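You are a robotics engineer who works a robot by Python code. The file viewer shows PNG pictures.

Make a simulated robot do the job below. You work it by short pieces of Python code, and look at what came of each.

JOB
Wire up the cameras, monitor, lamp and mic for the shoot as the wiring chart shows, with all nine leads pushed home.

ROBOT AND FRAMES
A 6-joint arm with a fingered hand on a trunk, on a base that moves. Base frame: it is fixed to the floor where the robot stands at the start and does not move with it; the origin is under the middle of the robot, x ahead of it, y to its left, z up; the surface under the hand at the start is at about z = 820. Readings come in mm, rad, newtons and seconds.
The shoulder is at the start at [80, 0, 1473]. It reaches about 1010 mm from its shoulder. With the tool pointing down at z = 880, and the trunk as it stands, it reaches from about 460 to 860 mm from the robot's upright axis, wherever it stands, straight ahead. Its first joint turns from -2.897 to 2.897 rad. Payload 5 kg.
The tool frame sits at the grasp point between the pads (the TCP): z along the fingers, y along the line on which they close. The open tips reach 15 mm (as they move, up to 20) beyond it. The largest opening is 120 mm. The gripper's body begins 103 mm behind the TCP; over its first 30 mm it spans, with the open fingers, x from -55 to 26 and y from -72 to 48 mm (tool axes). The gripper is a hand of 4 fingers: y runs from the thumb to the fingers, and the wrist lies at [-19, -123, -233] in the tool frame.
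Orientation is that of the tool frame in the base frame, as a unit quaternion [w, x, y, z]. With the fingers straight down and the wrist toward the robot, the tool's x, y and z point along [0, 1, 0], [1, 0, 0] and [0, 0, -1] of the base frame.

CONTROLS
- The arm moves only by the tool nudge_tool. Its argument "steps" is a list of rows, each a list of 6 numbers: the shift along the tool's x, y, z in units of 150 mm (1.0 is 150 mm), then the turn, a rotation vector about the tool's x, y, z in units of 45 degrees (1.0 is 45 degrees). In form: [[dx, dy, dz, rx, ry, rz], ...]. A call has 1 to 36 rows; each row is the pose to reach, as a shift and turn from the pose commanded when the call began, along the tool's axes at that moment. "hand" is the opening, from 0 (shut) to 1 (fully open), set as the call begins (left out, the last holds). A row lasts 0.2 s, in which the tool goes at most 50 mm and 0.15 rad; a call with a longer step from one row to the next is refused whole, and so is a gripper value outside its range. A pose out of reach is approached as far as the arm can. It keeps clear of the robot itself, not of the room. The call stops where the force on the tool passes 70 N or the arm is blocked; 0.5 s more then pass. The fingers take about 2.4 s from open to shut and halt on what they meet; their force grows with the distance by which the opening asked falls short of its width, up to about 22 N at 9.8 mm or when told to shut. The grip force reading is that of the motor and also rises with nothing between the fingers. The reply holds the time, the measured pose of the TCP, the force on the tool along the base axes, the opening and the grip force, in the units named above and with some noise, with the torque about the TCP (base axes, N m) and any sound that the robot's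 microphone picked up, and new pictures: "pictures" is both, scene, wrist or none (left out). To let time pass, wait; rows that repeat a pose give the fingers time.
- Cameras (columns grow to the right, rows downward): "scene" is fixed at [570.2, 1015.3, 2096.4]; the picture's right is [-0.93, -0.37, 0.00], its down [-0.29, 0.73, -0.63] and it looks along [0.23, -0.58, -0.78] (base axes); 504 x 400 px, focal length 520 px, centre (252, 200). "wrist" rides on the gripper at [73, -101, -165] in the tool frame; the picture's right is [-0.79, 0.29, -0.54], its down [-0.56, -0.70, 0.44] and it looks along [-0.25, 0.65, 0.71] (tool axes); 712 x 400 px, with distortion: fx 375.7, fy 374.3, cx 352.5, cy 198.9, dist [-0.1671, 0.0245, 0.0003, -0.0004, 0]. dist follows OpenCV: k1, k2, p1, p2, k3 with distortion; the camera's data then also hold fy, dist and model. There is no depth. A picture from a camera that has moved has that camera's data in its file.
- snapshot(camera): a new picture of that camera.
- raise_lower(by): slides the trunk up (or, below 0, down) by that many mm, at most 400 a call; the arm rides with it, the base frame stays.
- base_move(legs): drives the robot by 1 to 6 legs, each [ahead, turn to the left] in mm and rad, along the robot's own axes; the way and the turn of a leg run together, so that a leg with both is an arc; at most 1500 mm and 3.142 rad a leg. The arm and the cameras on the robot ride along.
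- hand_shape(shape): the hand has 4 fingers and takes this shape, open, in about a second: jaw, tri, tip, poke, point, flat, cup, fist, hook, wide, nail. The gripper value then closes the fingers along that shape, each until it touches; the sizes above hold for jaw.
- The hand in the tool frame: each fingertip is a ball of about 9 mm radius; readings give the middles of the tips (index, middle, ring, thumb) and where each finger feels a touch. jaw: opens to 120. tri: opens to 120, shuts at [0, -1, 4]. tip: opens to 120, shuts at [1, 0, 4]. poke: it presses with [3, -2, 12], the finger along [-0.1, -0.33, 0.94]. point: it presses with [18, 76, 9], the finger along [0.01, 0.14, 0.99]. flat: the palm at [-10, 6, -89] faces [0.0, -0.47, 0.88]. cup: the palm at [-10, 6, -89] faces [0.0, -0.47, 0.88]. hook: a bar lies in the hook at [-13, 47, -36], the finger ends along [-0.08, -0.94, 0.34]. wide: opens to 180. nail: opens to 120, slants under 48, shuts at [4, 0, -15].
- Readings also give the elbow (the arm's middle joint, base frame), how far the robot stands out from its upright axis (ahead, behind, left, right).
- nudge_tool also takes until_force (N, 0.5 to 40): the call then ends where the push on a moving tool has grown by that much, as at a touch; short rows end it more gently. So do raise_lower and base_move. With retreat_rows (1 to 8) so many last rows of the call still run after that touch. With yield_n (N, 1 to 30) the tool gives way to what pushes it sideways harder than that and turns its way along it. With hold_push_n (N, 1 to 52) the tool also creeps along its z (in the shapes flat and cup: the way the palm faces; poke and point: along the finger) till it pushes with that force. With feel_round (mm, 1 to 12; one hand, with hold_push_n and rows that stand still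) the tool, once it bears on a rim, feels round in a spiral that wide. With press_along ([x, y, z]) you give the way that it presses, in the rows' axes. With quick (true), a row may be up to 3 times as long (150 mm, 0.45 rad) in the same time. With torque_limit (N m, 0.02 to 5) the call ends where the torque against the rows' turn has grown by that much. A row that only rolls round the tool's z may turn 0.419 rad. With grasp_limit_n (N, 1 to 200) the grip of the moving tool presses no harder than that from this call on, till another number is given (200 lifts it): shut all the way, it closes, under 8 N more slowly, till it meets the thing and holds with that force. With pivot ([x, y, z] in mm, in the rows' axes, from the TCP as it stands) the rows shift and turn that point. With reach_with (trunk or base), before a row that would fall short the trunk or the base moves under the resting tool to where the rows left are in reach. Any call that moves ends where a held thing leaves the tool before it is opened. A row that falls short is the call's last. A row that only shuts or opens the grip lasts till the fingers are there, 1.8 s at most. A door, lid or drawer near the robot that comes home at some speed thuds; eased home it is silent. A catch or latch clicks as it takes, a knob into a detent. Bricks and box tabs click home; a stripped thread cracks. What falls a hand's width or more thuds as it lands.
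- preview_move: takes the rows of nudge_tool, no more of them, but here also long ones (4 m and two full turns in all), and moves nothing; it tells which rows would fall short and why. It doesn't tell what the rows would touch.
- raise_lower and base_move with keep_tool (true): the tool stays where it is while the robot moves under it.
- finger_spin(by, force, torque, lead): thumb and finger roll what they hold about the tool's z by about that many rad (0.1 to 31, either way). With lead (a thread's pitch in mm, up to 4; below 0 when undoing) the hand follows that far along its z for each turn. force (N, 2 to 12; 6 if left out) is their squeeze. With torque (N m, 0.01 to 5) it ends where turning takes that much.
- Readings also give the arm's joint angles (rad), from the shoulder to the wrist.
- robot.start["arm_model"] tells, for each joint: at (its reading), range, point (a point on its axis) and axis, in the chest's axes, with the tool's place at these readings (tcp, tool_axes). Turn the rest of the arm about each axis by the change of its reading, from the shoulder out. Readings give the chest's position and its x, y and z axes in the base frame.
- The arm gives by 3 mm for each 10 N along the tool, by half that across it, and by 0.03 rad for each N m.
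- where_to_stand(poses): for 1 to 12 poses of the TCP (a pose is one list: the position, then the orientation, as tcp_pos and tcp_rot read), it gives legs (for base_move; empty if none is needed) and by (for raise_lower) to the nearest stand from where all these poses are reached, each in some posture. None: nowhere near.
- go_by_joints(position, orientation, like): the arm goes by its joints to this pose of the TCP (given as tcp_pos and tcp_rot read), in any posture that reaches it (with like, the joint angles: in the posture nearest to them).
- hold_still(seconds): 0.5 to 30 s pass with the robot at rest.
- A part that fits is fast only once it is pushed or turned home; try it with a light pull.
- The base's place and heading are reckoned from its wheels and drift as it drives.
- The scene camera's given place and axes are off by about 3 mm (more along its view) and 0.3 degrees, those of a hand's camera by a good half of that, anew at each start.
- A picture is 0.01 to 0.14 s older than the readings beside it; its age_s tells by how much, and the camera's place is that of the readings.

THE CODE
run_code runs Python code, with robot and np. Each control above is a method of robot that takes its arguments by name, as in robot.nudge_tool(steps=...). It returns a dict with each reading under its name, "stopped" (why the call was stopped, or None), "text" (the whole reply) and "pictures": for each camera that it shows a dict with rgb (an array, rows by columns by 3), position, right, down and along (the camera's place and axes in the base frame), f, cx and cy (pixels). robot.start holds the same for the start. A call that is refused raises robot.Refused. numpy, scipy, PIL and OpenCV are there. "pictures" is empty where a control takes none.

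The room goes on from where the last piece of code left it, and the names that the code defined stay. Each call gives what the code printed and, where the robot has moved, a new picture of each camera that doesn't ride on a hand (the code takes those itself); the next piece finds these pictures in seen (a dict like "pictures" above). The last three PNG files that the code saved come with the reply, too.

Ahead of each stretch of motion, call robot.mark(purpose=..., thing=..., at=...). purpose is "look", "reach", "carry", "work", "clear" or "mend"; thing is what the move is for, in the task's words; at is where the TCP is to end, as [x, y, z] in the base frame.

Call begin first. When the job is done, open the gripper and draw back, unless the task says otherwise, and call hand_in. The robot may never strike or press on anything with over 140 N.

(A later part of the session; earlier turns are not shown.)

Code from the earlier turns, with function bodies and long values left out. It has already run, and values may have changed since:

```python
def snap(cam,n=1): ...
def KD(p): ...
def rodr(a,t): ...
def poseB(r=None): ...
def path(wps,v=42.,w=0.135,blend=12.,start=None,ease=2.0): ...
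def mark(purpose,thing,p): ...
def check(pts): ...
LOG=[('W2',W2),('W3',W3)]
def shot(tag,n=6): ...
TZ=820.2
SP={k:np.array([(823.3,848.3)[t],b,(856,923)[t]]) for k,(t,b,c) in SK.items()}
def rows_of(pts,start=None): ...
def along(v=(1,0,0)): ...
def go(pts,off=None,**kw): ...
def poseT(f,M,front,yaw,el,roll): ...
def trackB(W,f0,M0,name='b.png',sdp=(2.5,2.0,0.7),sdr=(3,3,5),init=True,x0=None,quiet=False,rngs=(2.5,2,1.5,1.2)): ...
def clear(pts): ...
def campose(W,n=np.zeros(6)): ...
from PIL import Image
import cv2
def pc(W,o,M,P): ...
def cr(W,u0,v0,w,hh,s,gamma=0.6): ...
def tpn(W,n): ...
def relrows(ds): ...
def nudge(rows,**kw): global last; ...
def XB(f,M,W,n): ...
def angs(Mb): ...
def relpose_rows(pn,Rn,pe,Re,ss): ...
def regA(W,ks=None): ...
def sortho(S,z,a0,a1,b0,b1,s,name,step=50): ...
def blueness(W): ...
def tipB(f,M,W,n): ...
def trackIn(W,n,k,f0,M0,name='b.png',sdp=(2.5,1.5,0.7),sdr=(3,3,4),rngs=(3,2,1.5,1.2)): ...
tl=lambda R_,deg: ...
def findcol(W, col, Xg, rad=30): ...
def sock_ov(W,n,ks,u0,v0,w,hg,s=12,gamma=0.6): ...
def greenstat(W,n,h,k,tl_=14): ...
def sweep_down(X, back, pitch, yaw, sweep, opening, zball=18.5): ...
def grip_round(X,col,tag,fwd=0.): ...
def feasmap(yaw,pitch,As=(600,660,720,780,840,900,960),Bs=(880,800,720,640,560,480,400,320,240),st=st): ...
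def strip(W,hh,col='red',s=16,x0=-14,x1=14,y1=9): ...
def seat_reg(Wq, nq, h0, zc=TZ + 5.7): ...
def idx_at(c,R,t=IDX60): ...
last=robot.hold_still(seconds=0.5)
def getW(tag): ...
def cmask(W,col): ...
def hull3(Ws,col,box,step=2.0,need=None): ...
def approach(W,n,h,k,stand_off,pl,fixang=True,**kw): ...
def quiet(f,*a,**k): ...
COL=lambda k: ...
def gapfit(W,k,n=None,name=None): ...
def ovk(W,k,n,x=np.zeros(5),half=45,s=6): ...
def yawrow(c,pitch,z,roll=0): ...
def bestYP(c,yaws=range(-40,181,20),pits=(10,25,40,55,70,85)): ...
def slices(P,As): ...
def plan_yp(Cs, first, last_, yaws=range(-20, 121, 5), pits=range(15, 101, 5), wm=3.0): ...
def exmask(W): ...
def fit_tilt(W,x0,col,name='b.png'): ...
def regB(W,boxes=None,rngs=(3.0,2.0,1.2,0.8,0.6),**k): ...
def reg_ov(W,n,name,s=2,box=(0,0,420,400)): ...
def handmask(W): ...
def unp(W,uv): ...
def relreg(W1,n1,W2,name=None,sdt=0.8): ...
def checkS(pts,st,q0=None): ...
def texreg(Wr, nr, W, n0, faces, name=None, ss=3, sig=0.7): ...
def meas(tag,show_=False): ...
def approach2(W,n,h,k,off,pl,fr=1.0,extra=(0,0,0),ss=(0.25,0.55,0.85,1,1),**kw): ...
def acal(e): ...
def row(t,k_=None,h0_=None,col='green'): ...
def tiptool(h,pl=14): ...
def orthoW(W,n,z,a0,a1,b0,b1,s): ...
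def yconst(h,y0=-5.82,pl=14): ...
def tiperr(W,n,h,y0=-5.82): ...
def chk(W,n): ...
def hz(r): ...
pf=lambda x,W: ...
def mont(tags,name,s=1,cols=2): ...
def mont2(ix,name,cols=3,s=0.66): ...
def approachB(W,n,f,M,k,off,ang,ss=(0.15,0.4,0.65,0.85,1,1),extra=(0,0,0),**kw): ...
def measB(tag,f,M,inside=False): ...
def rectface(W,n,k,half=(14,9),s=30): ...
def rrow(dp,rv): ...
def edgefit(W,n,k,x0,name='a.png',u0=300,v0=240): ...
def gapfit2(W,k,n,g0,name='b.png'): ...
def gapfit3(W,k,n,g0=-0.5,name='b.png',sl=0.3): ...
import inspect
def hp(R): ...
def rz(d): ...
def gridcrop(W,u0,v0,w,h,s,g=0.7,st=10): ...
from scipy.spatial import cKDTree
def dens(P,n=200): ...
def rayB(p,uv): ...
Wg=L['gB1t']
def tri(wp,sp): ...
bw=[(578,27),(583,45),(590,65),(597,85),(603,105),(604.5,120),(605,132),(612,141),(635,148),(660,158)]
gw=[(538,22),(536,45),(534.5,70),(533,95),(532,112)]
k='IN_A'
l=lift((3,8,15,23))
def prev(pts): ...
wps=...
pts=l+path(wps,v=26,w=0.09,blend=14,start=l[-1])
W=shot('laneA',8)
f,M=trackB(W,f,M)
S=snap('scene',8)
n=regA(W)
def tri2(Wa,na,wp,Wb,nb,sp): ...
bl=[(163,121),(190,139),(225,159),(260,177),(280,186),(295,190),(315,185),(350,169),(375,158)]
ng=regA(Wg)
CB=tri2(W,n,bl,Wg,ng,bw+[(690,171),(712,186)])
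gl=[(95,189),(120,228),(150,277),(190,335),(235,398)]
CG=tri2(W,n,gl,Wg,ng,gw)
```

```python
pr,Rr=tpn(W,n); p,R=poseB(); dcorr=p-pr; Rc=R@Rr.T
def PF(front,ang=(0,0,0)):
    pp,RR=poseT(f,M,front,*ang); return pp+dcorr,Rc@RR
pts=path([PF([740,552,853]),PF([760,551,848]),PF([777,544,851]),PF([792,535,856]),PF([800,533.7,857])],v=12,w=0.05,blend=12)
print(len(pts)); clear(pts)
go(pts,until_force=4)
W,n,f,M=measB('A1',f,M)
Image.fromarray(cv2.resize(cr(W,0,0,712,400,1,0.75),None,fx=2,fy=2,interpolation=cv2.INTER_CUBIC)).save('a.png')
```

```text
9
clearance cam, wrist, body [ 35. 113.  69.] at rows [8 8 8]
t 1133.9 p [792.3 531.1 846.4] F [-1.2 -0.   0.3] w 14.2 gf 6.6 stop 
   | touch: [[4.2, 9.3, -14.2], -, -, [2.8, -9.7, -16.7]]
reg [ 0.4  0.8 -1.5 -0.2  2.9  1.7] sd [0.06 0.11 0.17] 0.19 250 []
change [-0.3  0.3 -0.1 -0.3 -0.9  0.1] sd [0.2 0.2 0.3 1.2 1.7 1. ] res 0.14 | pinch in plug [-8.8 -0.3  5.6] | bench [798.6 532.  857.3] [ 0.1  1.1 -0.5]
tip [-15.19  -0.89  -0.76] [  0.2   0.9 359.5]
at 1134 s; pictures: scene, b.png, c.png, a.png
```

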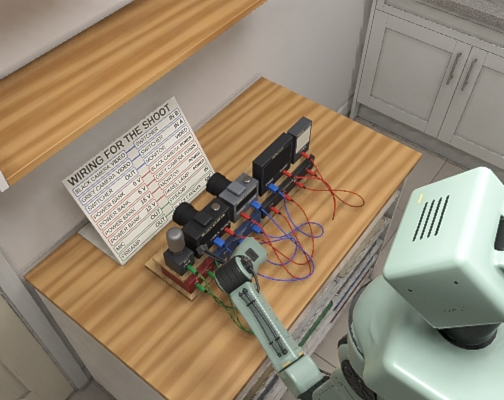

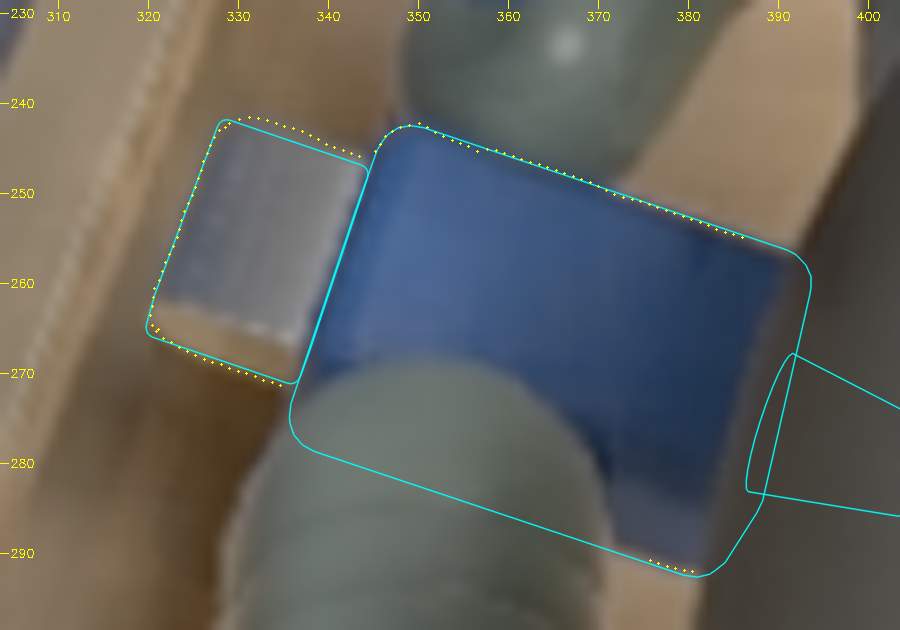

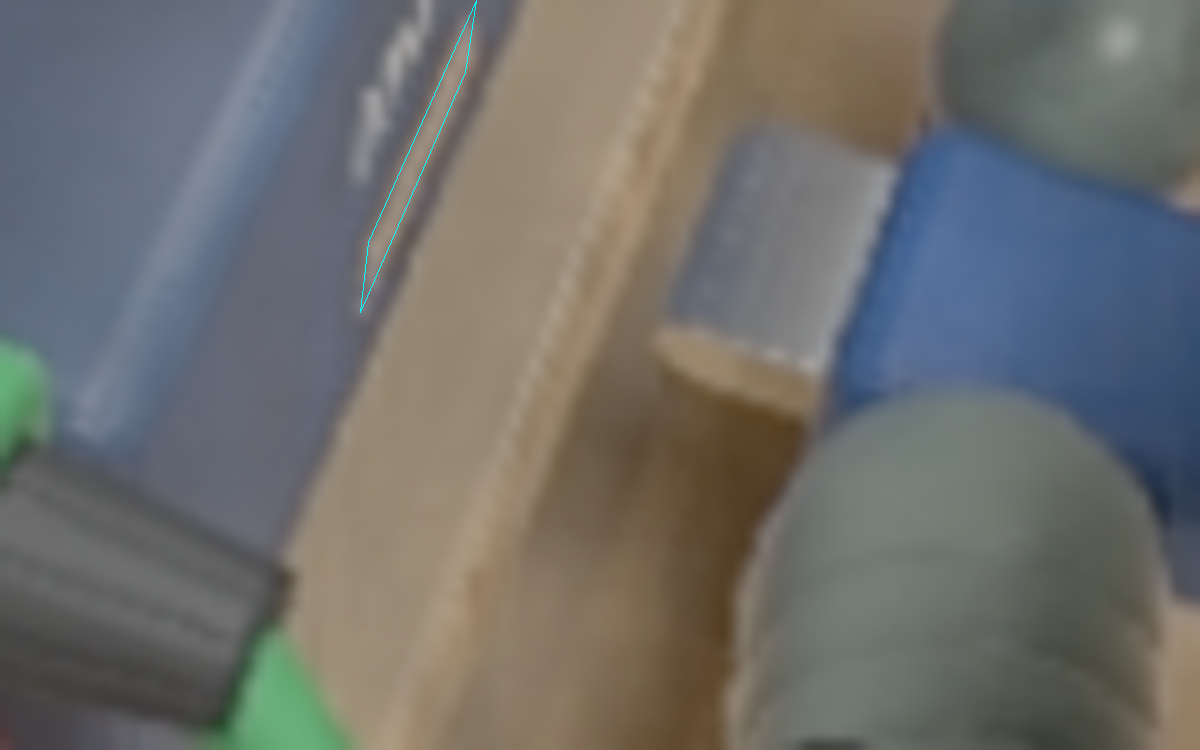

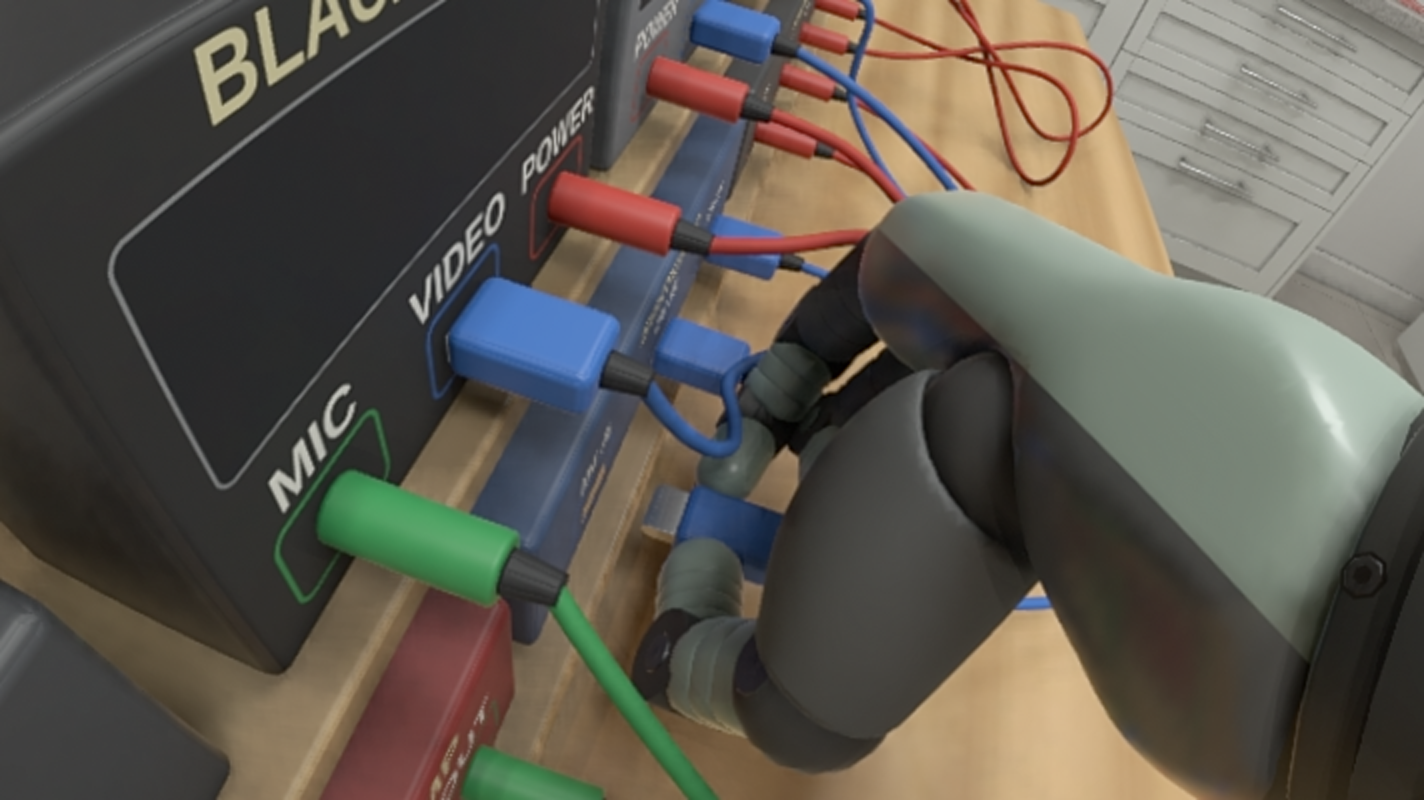

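```python
approachB(W,n,f,M,k,(-3.5,0,0.3),(0,0,0),until_force=4)
W,n,f,M=measB('A2',f,M)
Image.fromarray(cr(W,170,90,280,240,4,0.7)).save('a.png')
```

```text
move [11.5  1.   1.3] rot [ 0.5  0.9 -0.2]
t 1135.3 p [804.7 532.9 845.8] F [-0.8 -0.7 -0.8] w 13.4 gf 13.6 stop 
   | touch: [[2.1, 8.5, -12.0], -, -, [0.9, -9.8, -14.1]]
reg [-1.5  0.9 -0.3 -2.7  0.9  0.2] sd [0.05 0.1  0.19] 0.26 264 []
change [ 0.2 -0.  -0.1 -0.   0.   1. ] sd [0.1 0.2 0.3 1.  1.  0.7] res 0.13 | pinch in plug [-9.3  0.4  5.4] | bench [811.4 533.8 856.6] [1.  0.3 0. ]
tip [-4.3   1.21 -0.39] [  1.    0.3 359.8]
at 1135 s; pictures: scene, b.png, c.png, a.png
```

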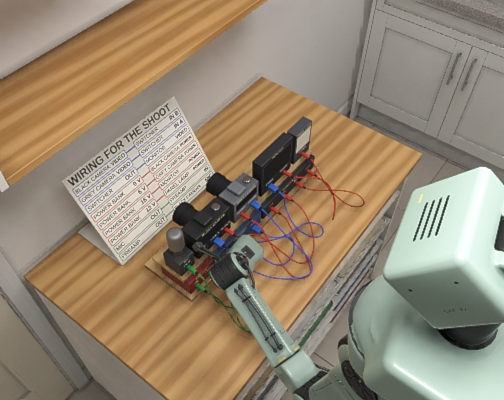

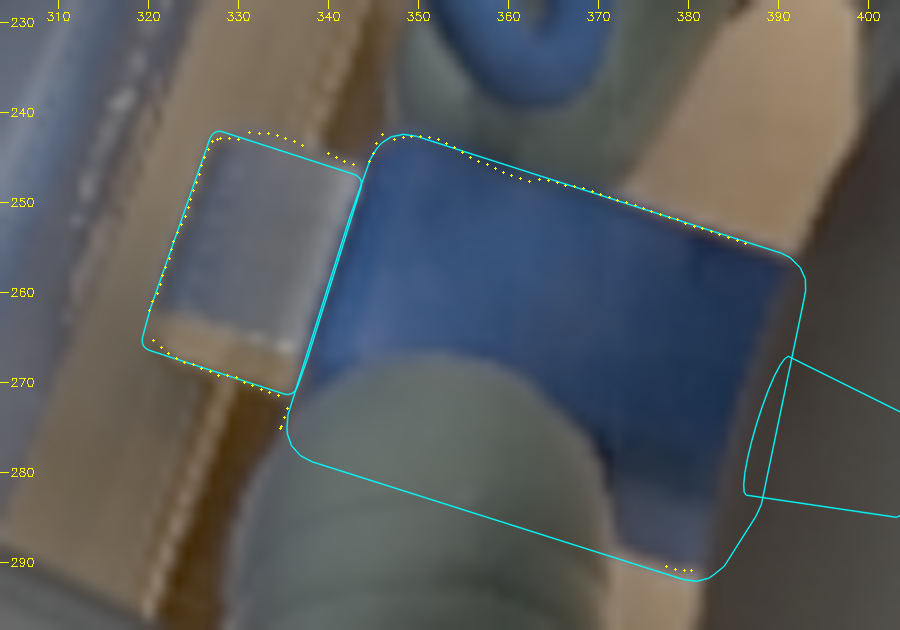

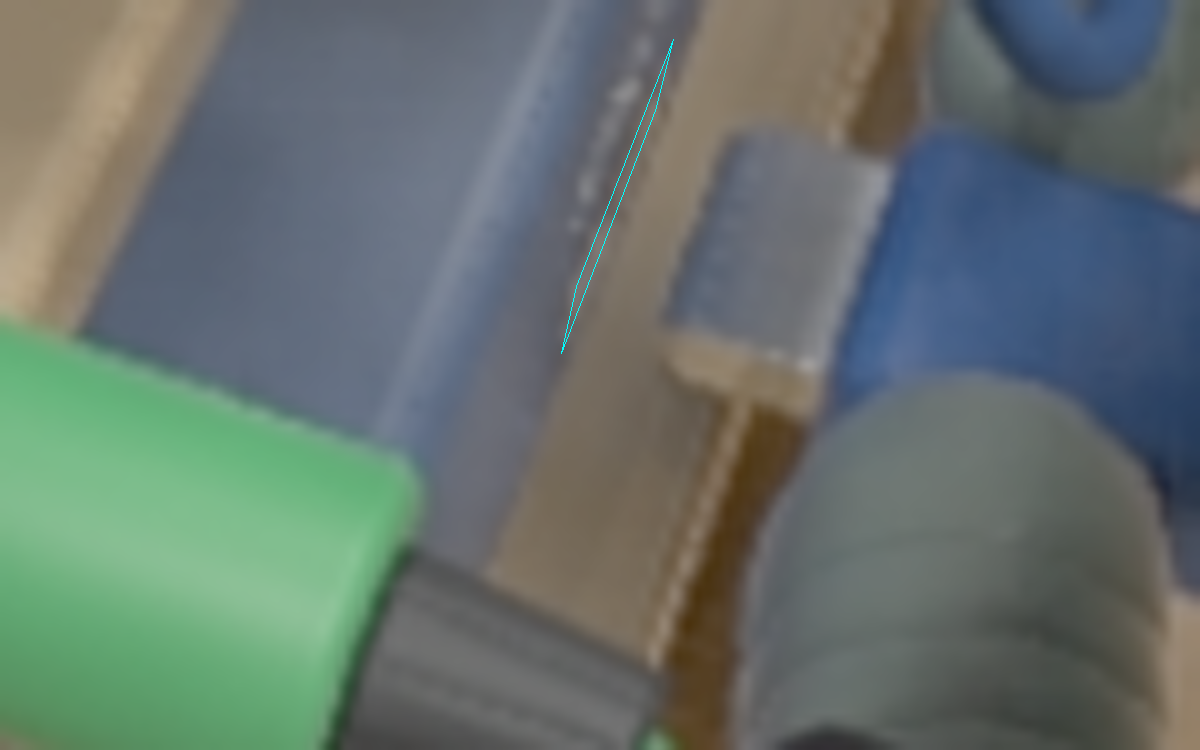

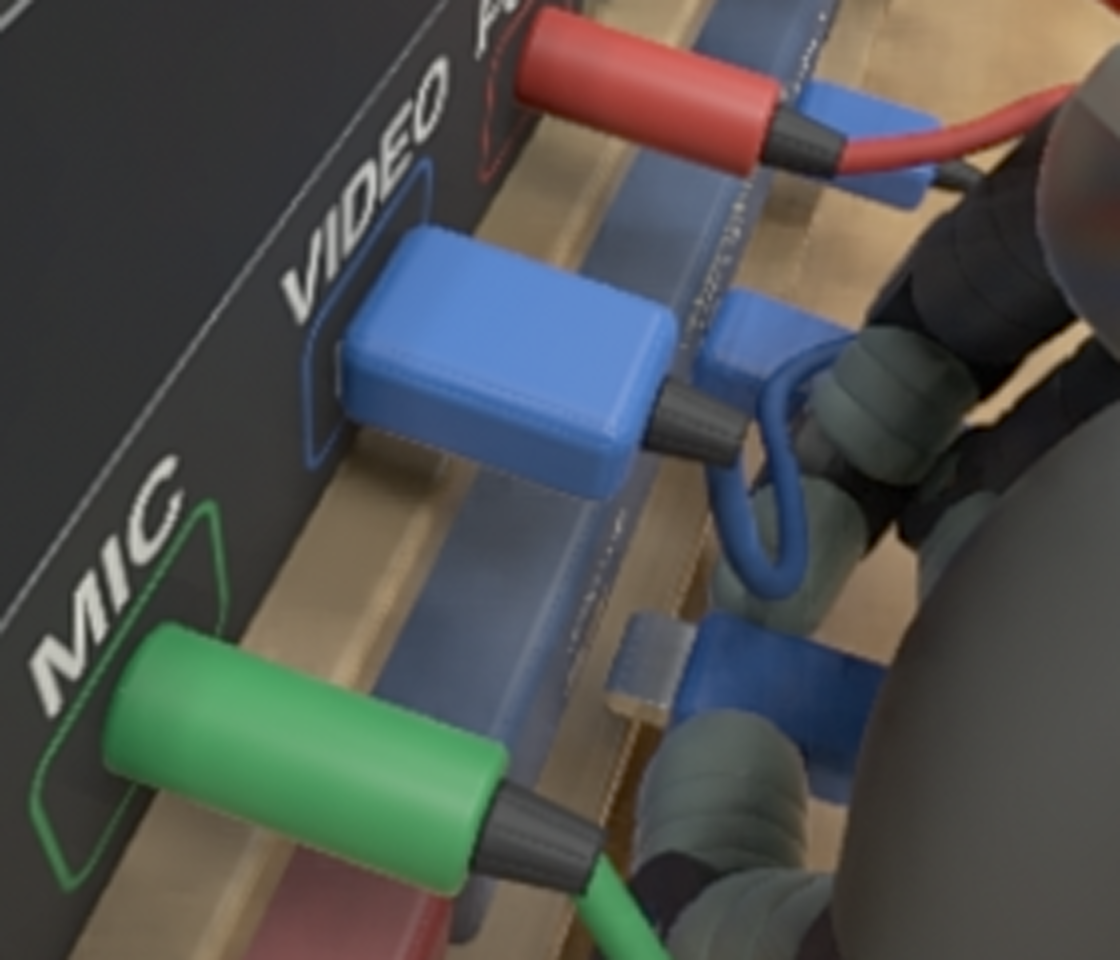

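```python
print(gapfit3(W,'BC_VID',n,name='g.png'))
approachB(W,n,f,M,k,(-2.0,0,0.3),(0,0,0),ss=(0.4,0.8,1,1),until_force=3)
W,n,f,M=measB('A3',f,M)
Image.fromarray(cr(W,170,90,280,240,4,0.7)).save('a.png')
```

```text
BC_VID [-0.4  0.8 -0.  -0.3  0.2] [0.  0.1 0.1 0.4 0.4] 0.36 278
[-0.35   0.759 -0.006 -0.348  0.222]
move [ 2.2 -0.9  0.8] rot [ 0.1  0.3 -1. ]
t 1136.3 p [805.4 532.4 846.1] F [-1.5 -0.4 -0.9] w 12.8 gf 14.1 stop 
   | touch: [[2.2, 8.9, -11.8], -, -, [1.3, -10.4, -12.8]]
reg [-0.4  0.8  0.3 -2.   1.   0.9] sd [0.06 0.11 0.21] 0.41 311 []
change [ 2.3  0.2  0.   0.  -0.1  0. ] sd [0.1 0.2 0.2 1.  1.  0.7] res 0.11 | pinch in plug [-12.4   0.7   4.8] | bench [814.4 533.4 856.9] [-0.1  0.2  0. ]
tip [-0.17  0.49  0.51] [ -0.    0.2 359.9]
at 1136 s; pictures: scene, b.png, c.png, a.png
```

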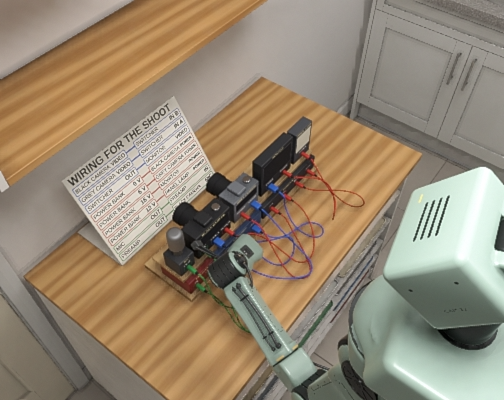

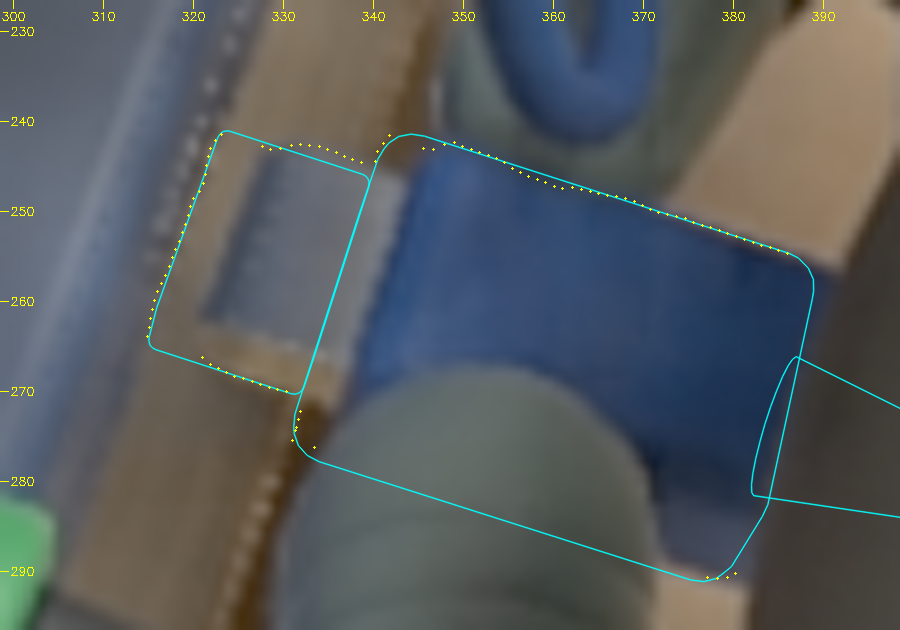

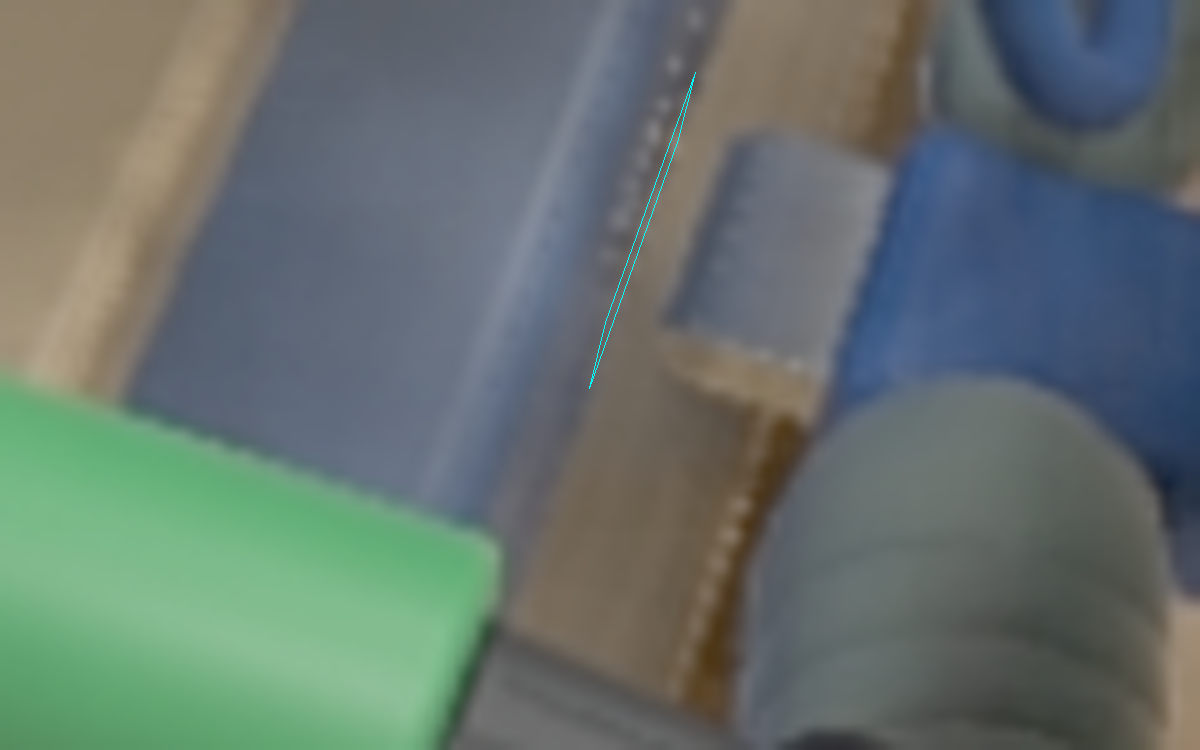

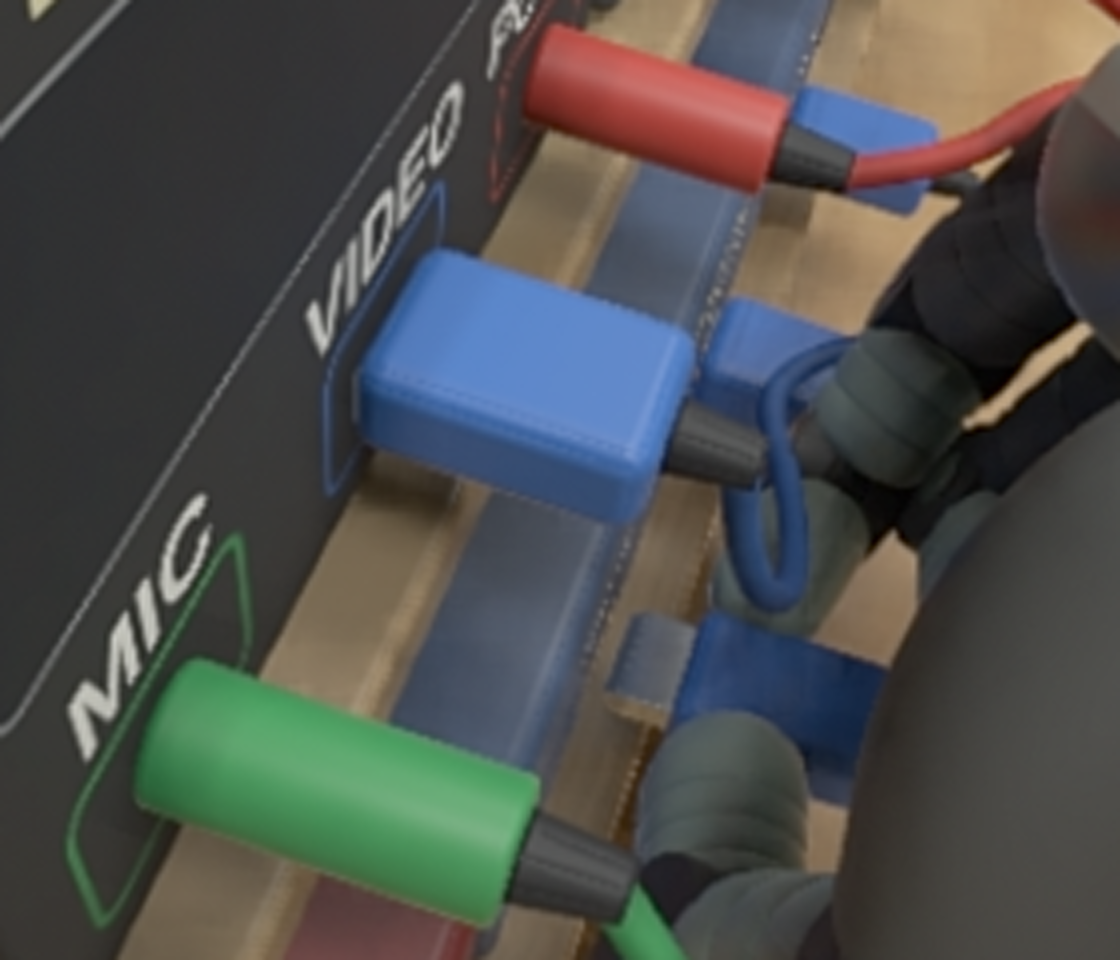

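```python
L={t:w for t,w in LOG}
f0=f-M[:,0]*3.1; M0=M
f,M=trackB(L['A2'],f0,M0); fA2,MA2=f,M
print('A3 tip with A2 seat',(tipB(f,M,W,n)-SP[k]).round(2),angs(XB(f,M,W,n)[1]).round(1))
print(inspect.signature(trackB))
f1,M1=trackIn(W,n,k,f,M,sdp=(0.5,0.7,0.5))
Image.fromarray(np.hstack([cr(L[t],305,230,60,60,8,0.6) for t in('A1','A2','A3')])).save('a.png')
```

```text
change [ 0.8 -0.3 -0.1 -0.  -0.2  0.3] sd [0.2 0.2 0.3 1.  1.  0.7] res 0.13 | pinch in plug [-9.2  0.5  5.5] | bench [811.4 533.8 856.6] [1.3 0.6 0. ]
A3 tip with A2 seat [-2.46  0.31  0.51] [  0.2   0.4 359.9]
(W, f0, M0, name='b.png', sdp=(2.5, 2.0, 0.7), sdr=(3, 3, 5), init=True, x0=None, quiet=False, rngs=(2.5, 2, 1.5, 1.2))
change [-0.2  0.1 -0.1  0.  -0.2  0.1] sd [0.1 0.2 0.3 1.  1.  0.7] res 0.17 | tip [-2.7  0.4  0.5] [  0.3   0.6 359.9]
at 1136 s; pictures: b.png, a.png
```

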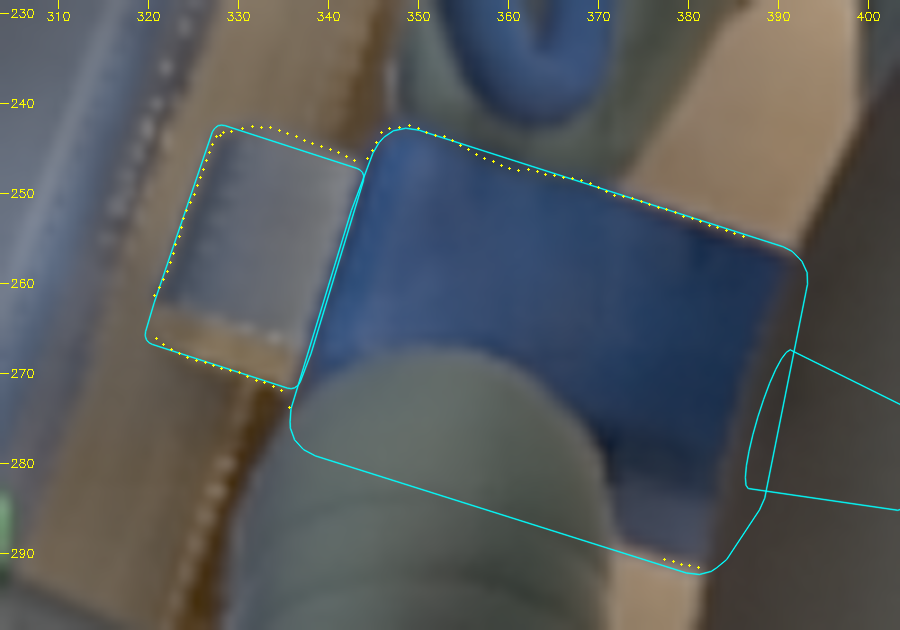

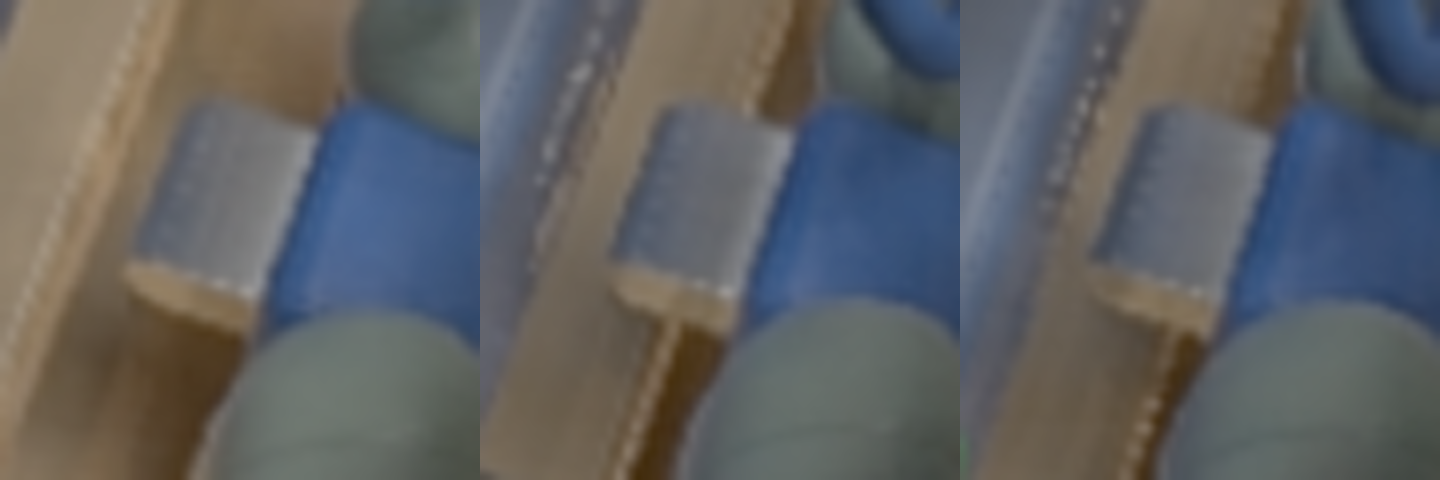

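```python
f,M=f1,M1
mark('work','blue plug into SWITCHER IN A',poseT(f,M,SP[k],0,0,0)[0])
nudge(relrows([[1.2,-0.1,-0.1],[2.4,-0.2,-0.2],[3.6,-0.2,-0.2],[4.8,-0.2,-0.2],[6,-0.2,-0.2],[7.2,-0.2,-0.2],[8.4,-0.2,-0.2]]),until_force=3)
W,n,f2,M2=measB('A4',f,M,inside=True)
Image.fromarray(cr(W,170,90,280,240,4,0.7)).save('a.png')
```

```text
t 1138.0 p [810.1 531.7 846.6] F [-2.3  0.3 -0.7] w 12.7 gf 14.1 stop stopped in row 6: the force on the
   | touch: [[3.1, 9.6, -11.6], -, -, [1.0, -10.5, -15.2]]
reg [-0.5  0.7 -0.2 -0.9 -1.8  0.7] sd [0.08 0.12 0.26] 0.34 271 []
change [-0.5  0.1 -0.1  0.2  0.   3.6] sd [0.2 0.2 0.3 1.1 1.  0.8] res 0.12 | tip [1.4 0.9 0.5] [4.  0.8 0.2]
tip [1.36 0.94 0.45] [4.  0.8 0.2]
at 1138 s; pictures: scene, b.png, c.png, a.png
```

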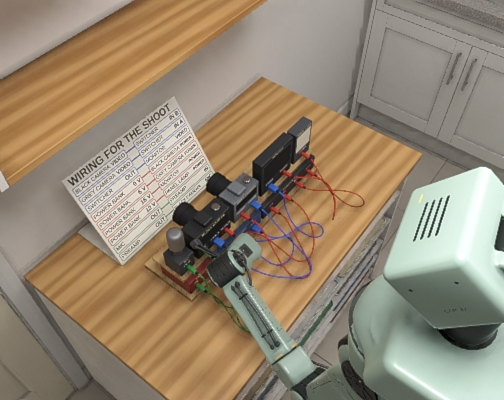

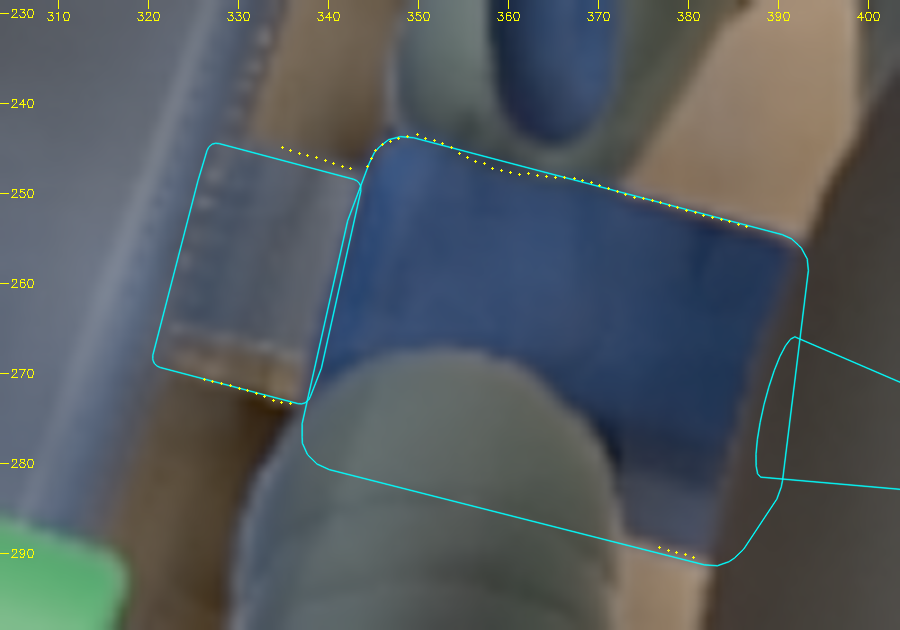

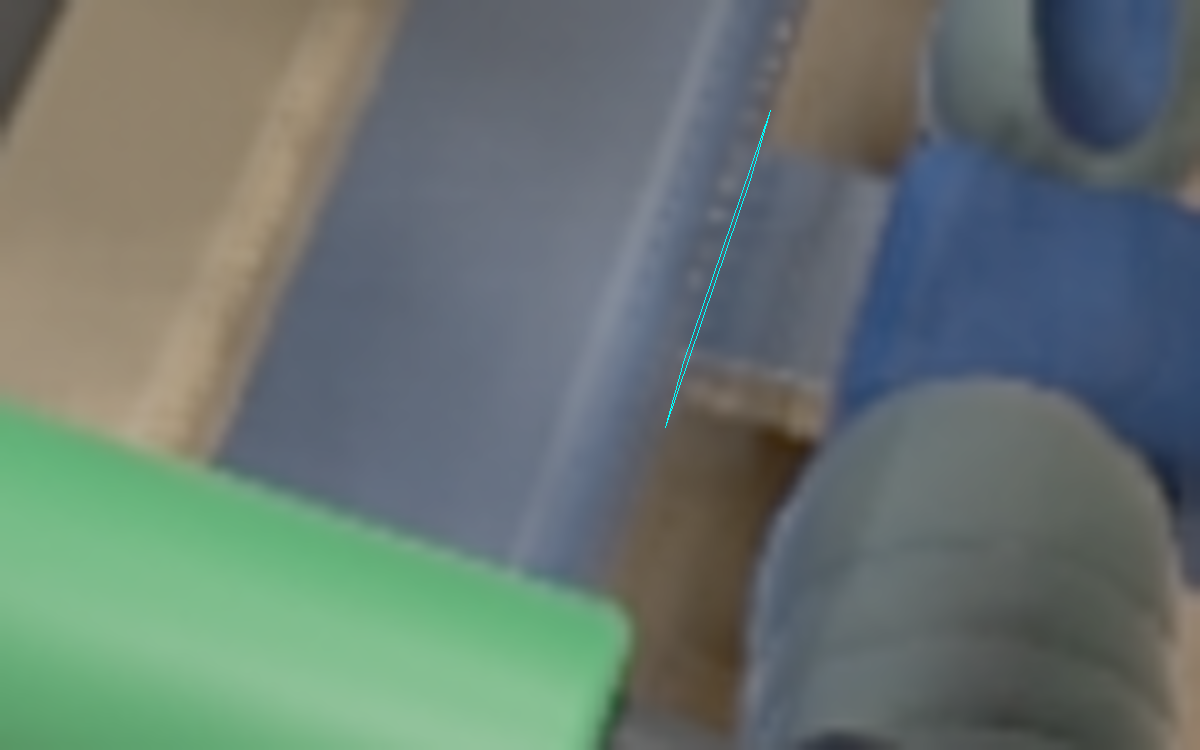

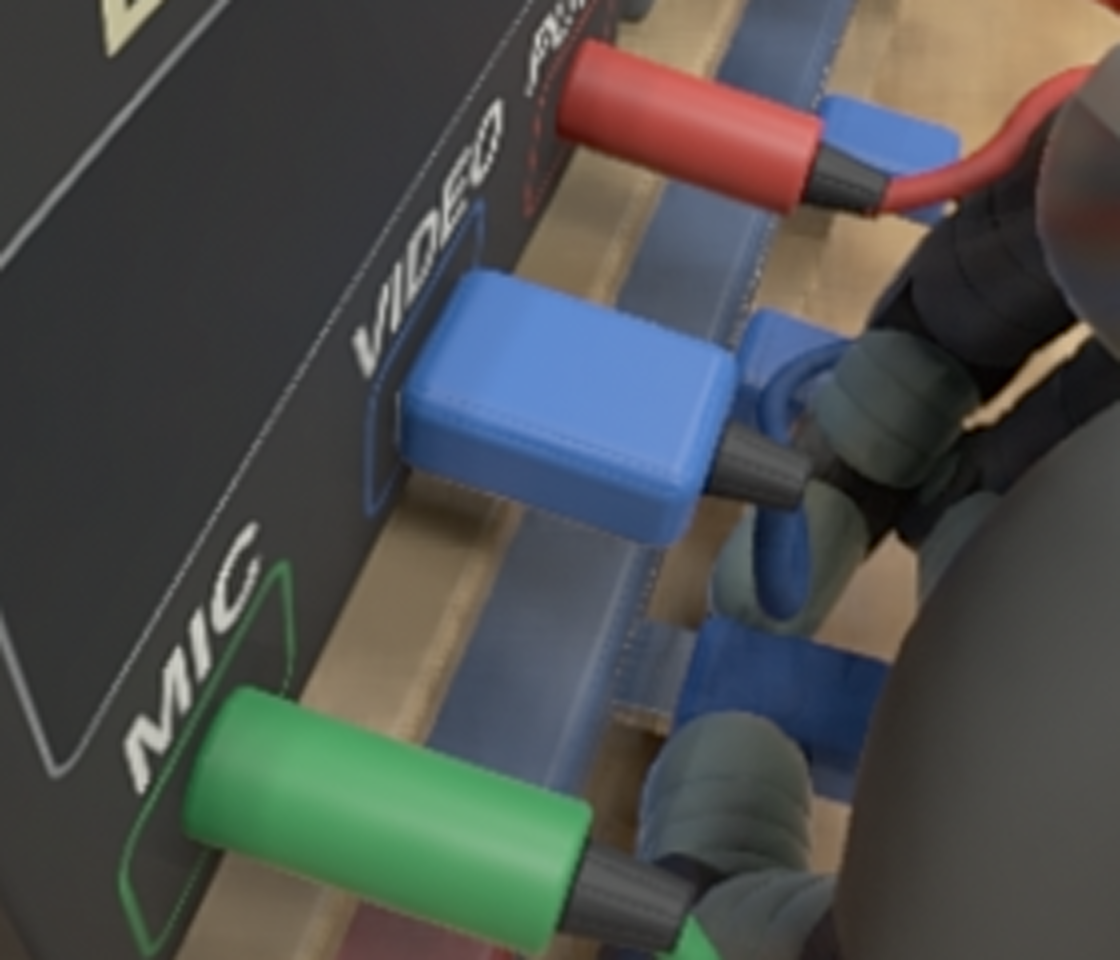

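```python
nudge(relrows([[-0.3,-0.5,0],[-0.3,-1.1,0],[0.3,-1.1,0],[1.3,-1.0,0],[2.3,-0.9,0],[3.3,-0.9,0],[4.3,-0.9,0],[5.3,-0.9,0]]),until_force=3.5)
W,n,f2,M2=measB('A5',f2,M2,inside=True)
Image.fromarray(cr(W,170,90,280,240,4,0.7)).save('a.png')
```

```text
t 1139.8 p [810.3 530.7 846.7] F [-1.9 -0.8 -0.7] w 12.7 gf 13.9 stop stopped in row 7: the force on the
   | touch: [[3.3, 8.7, -11.7], -, -, [0.4, -10.2, -13.8]]
reg [-0.2  1.2 -0.3 -1.6 -2.7 -0.7] sd [0.08 0.12 0.27] 0.32 251 []
change [-0.  -0.  -0.   0.1 -0.   0.7] sd [0.2 0.2 0.2 1.  1.  0.7] res 0.09 | tip [1.8 0.6 0.4] [4.7 0.8 0.2]
tip [1.85 0.65 0.44] [4.7 0.8 0.2]
at 1140 s; pictures: scene, b.png, c.png, a.png
```

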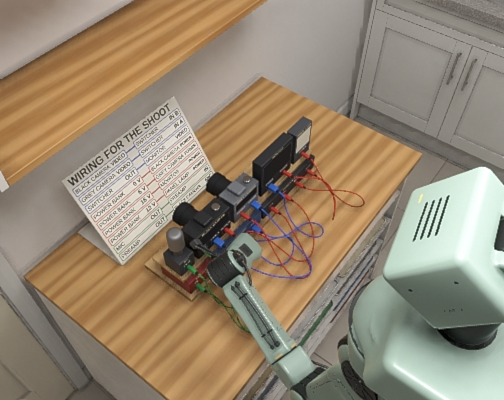

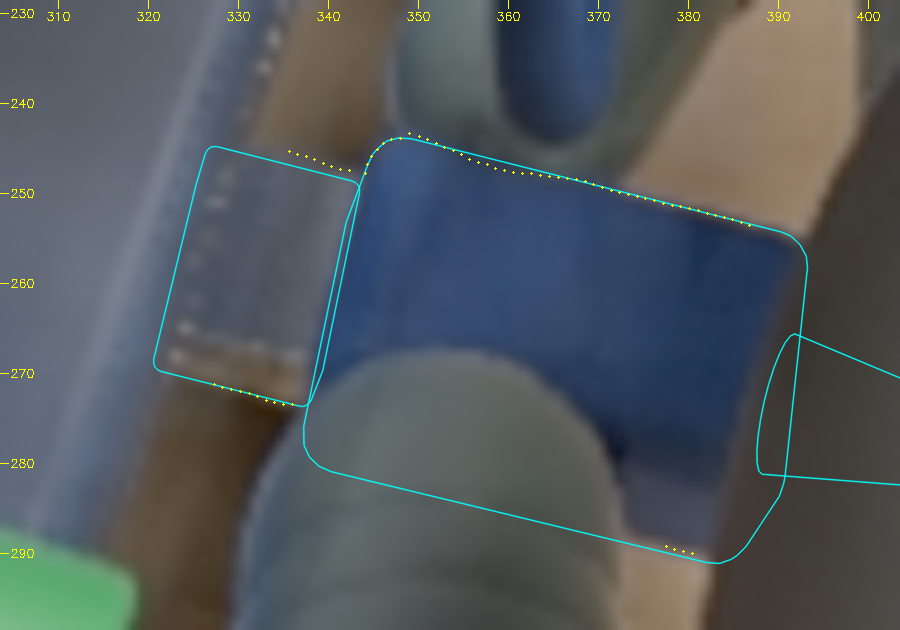

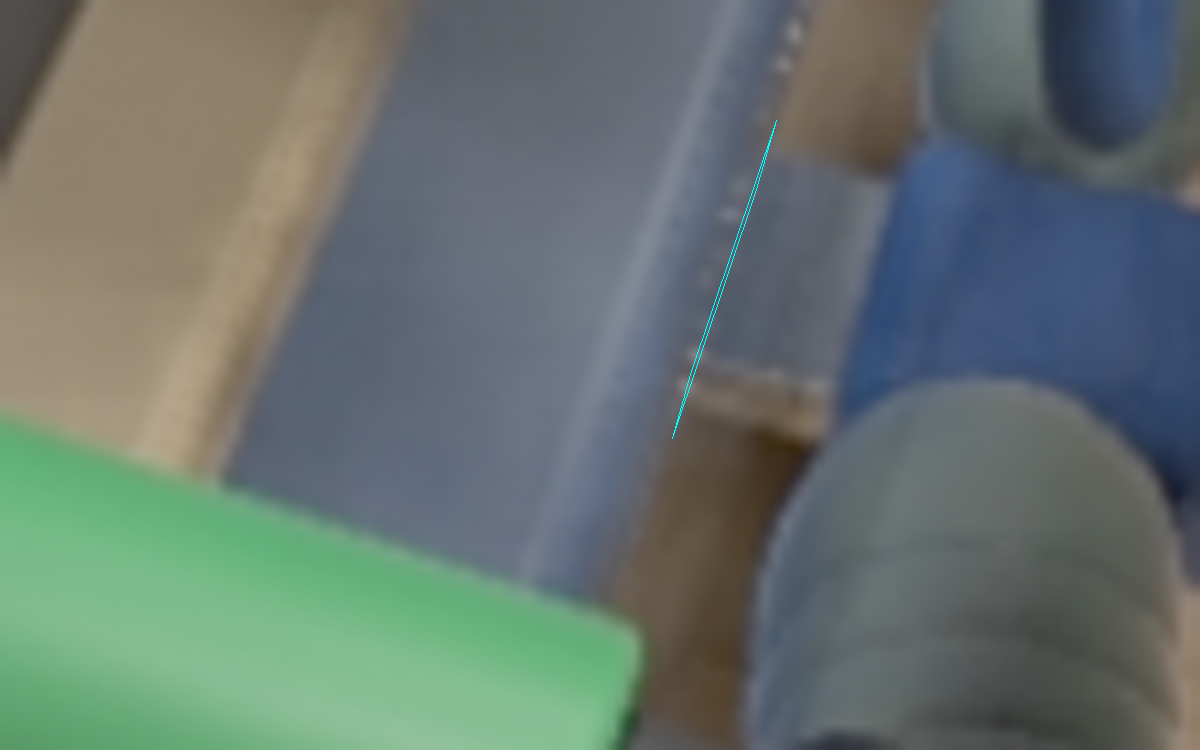

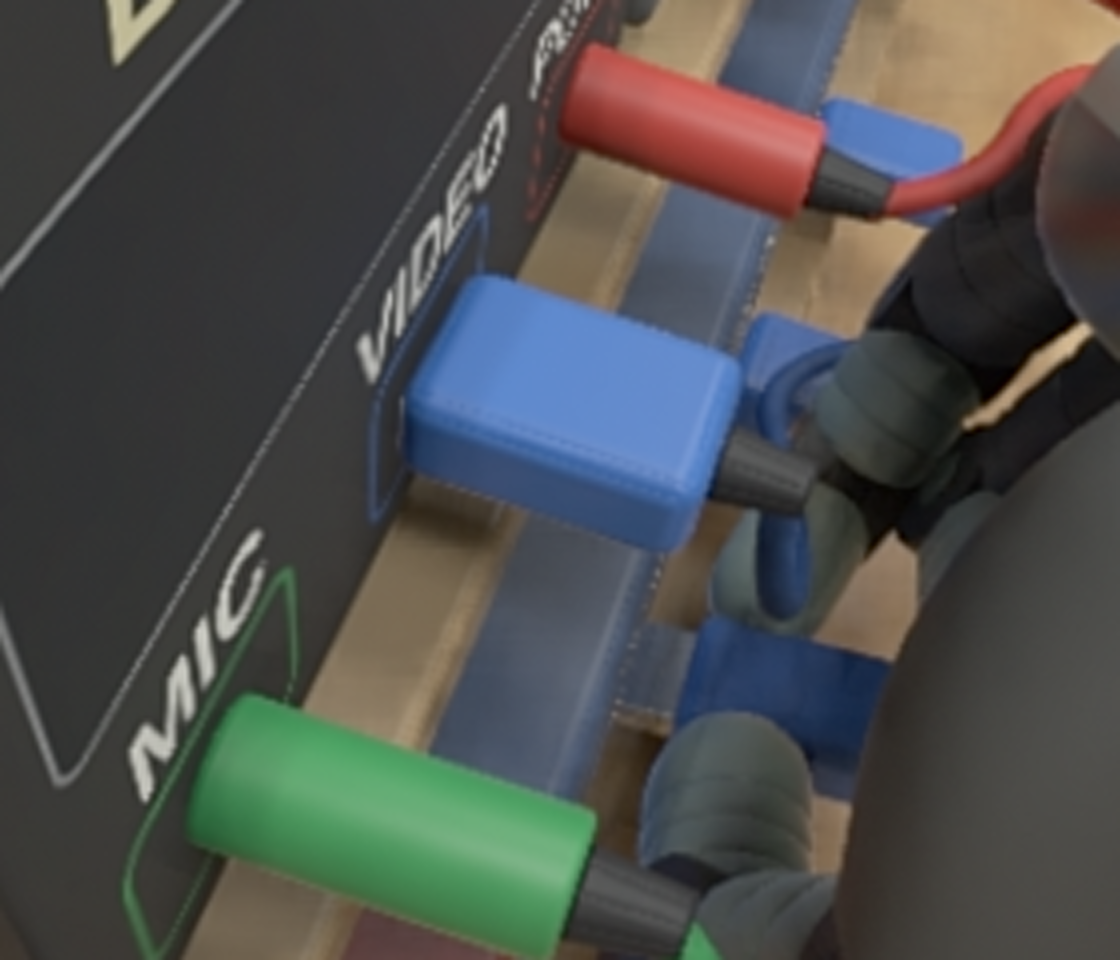

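```python
f,M=f2,M2
def turn_rows(dyaw,dz_el=0.,shift=(0,0,0),ss=(0.25,0.5,0.75,1,1),tip=None):
    p,R=poseB(); t=p+R@(f+M[:,0]*9.5) if tip is None else tip
    Q=rz(dyaw)@rodr(np.array([0,-1.,0]),np.radians(dz_el))
    return relpose_rows(p,R,t+Q@(p-t)+np.array(shift,float),Q@R,ss)
nudge(turn_rows(-5,shift=(0,-0.2,-0.2)),hold_push_n=4,press_along=along())
W,n,f2,M2=measB('A6',f,M,inside=True)
Image.fromarray(cr(W,170,90,280,240,4,0.7)).save('a.png')
```

```text
t 1141.2 p [810.2 532.  847.3] F [-3.7  0.1 -0.7] w 12.7 gf 13.8 stop 
   | touch: [[1.1, 9.3, -12.3], -, -, [1.0, -9.9, -13.9]]
reg [ 0.1  1.  -1.5 -1.6  0.2  1.4] sd [0.08 0.14 0.3 ] 0.34 244 []
change [-0.2 -0.1 -0.1  0.1 -0.2 -0. ] sd [0.3 0.2 0.3 1.  1.  0.7] res 0.14 | tip [ 2.1  0.4 -0.2] [-0.3  0.9  0.4]
tip [ 2.05  0.37 -0.23] [-0.3  0.9  0.4]
at 1141 s; pictures: scene, b.png, c.png, a.png
```

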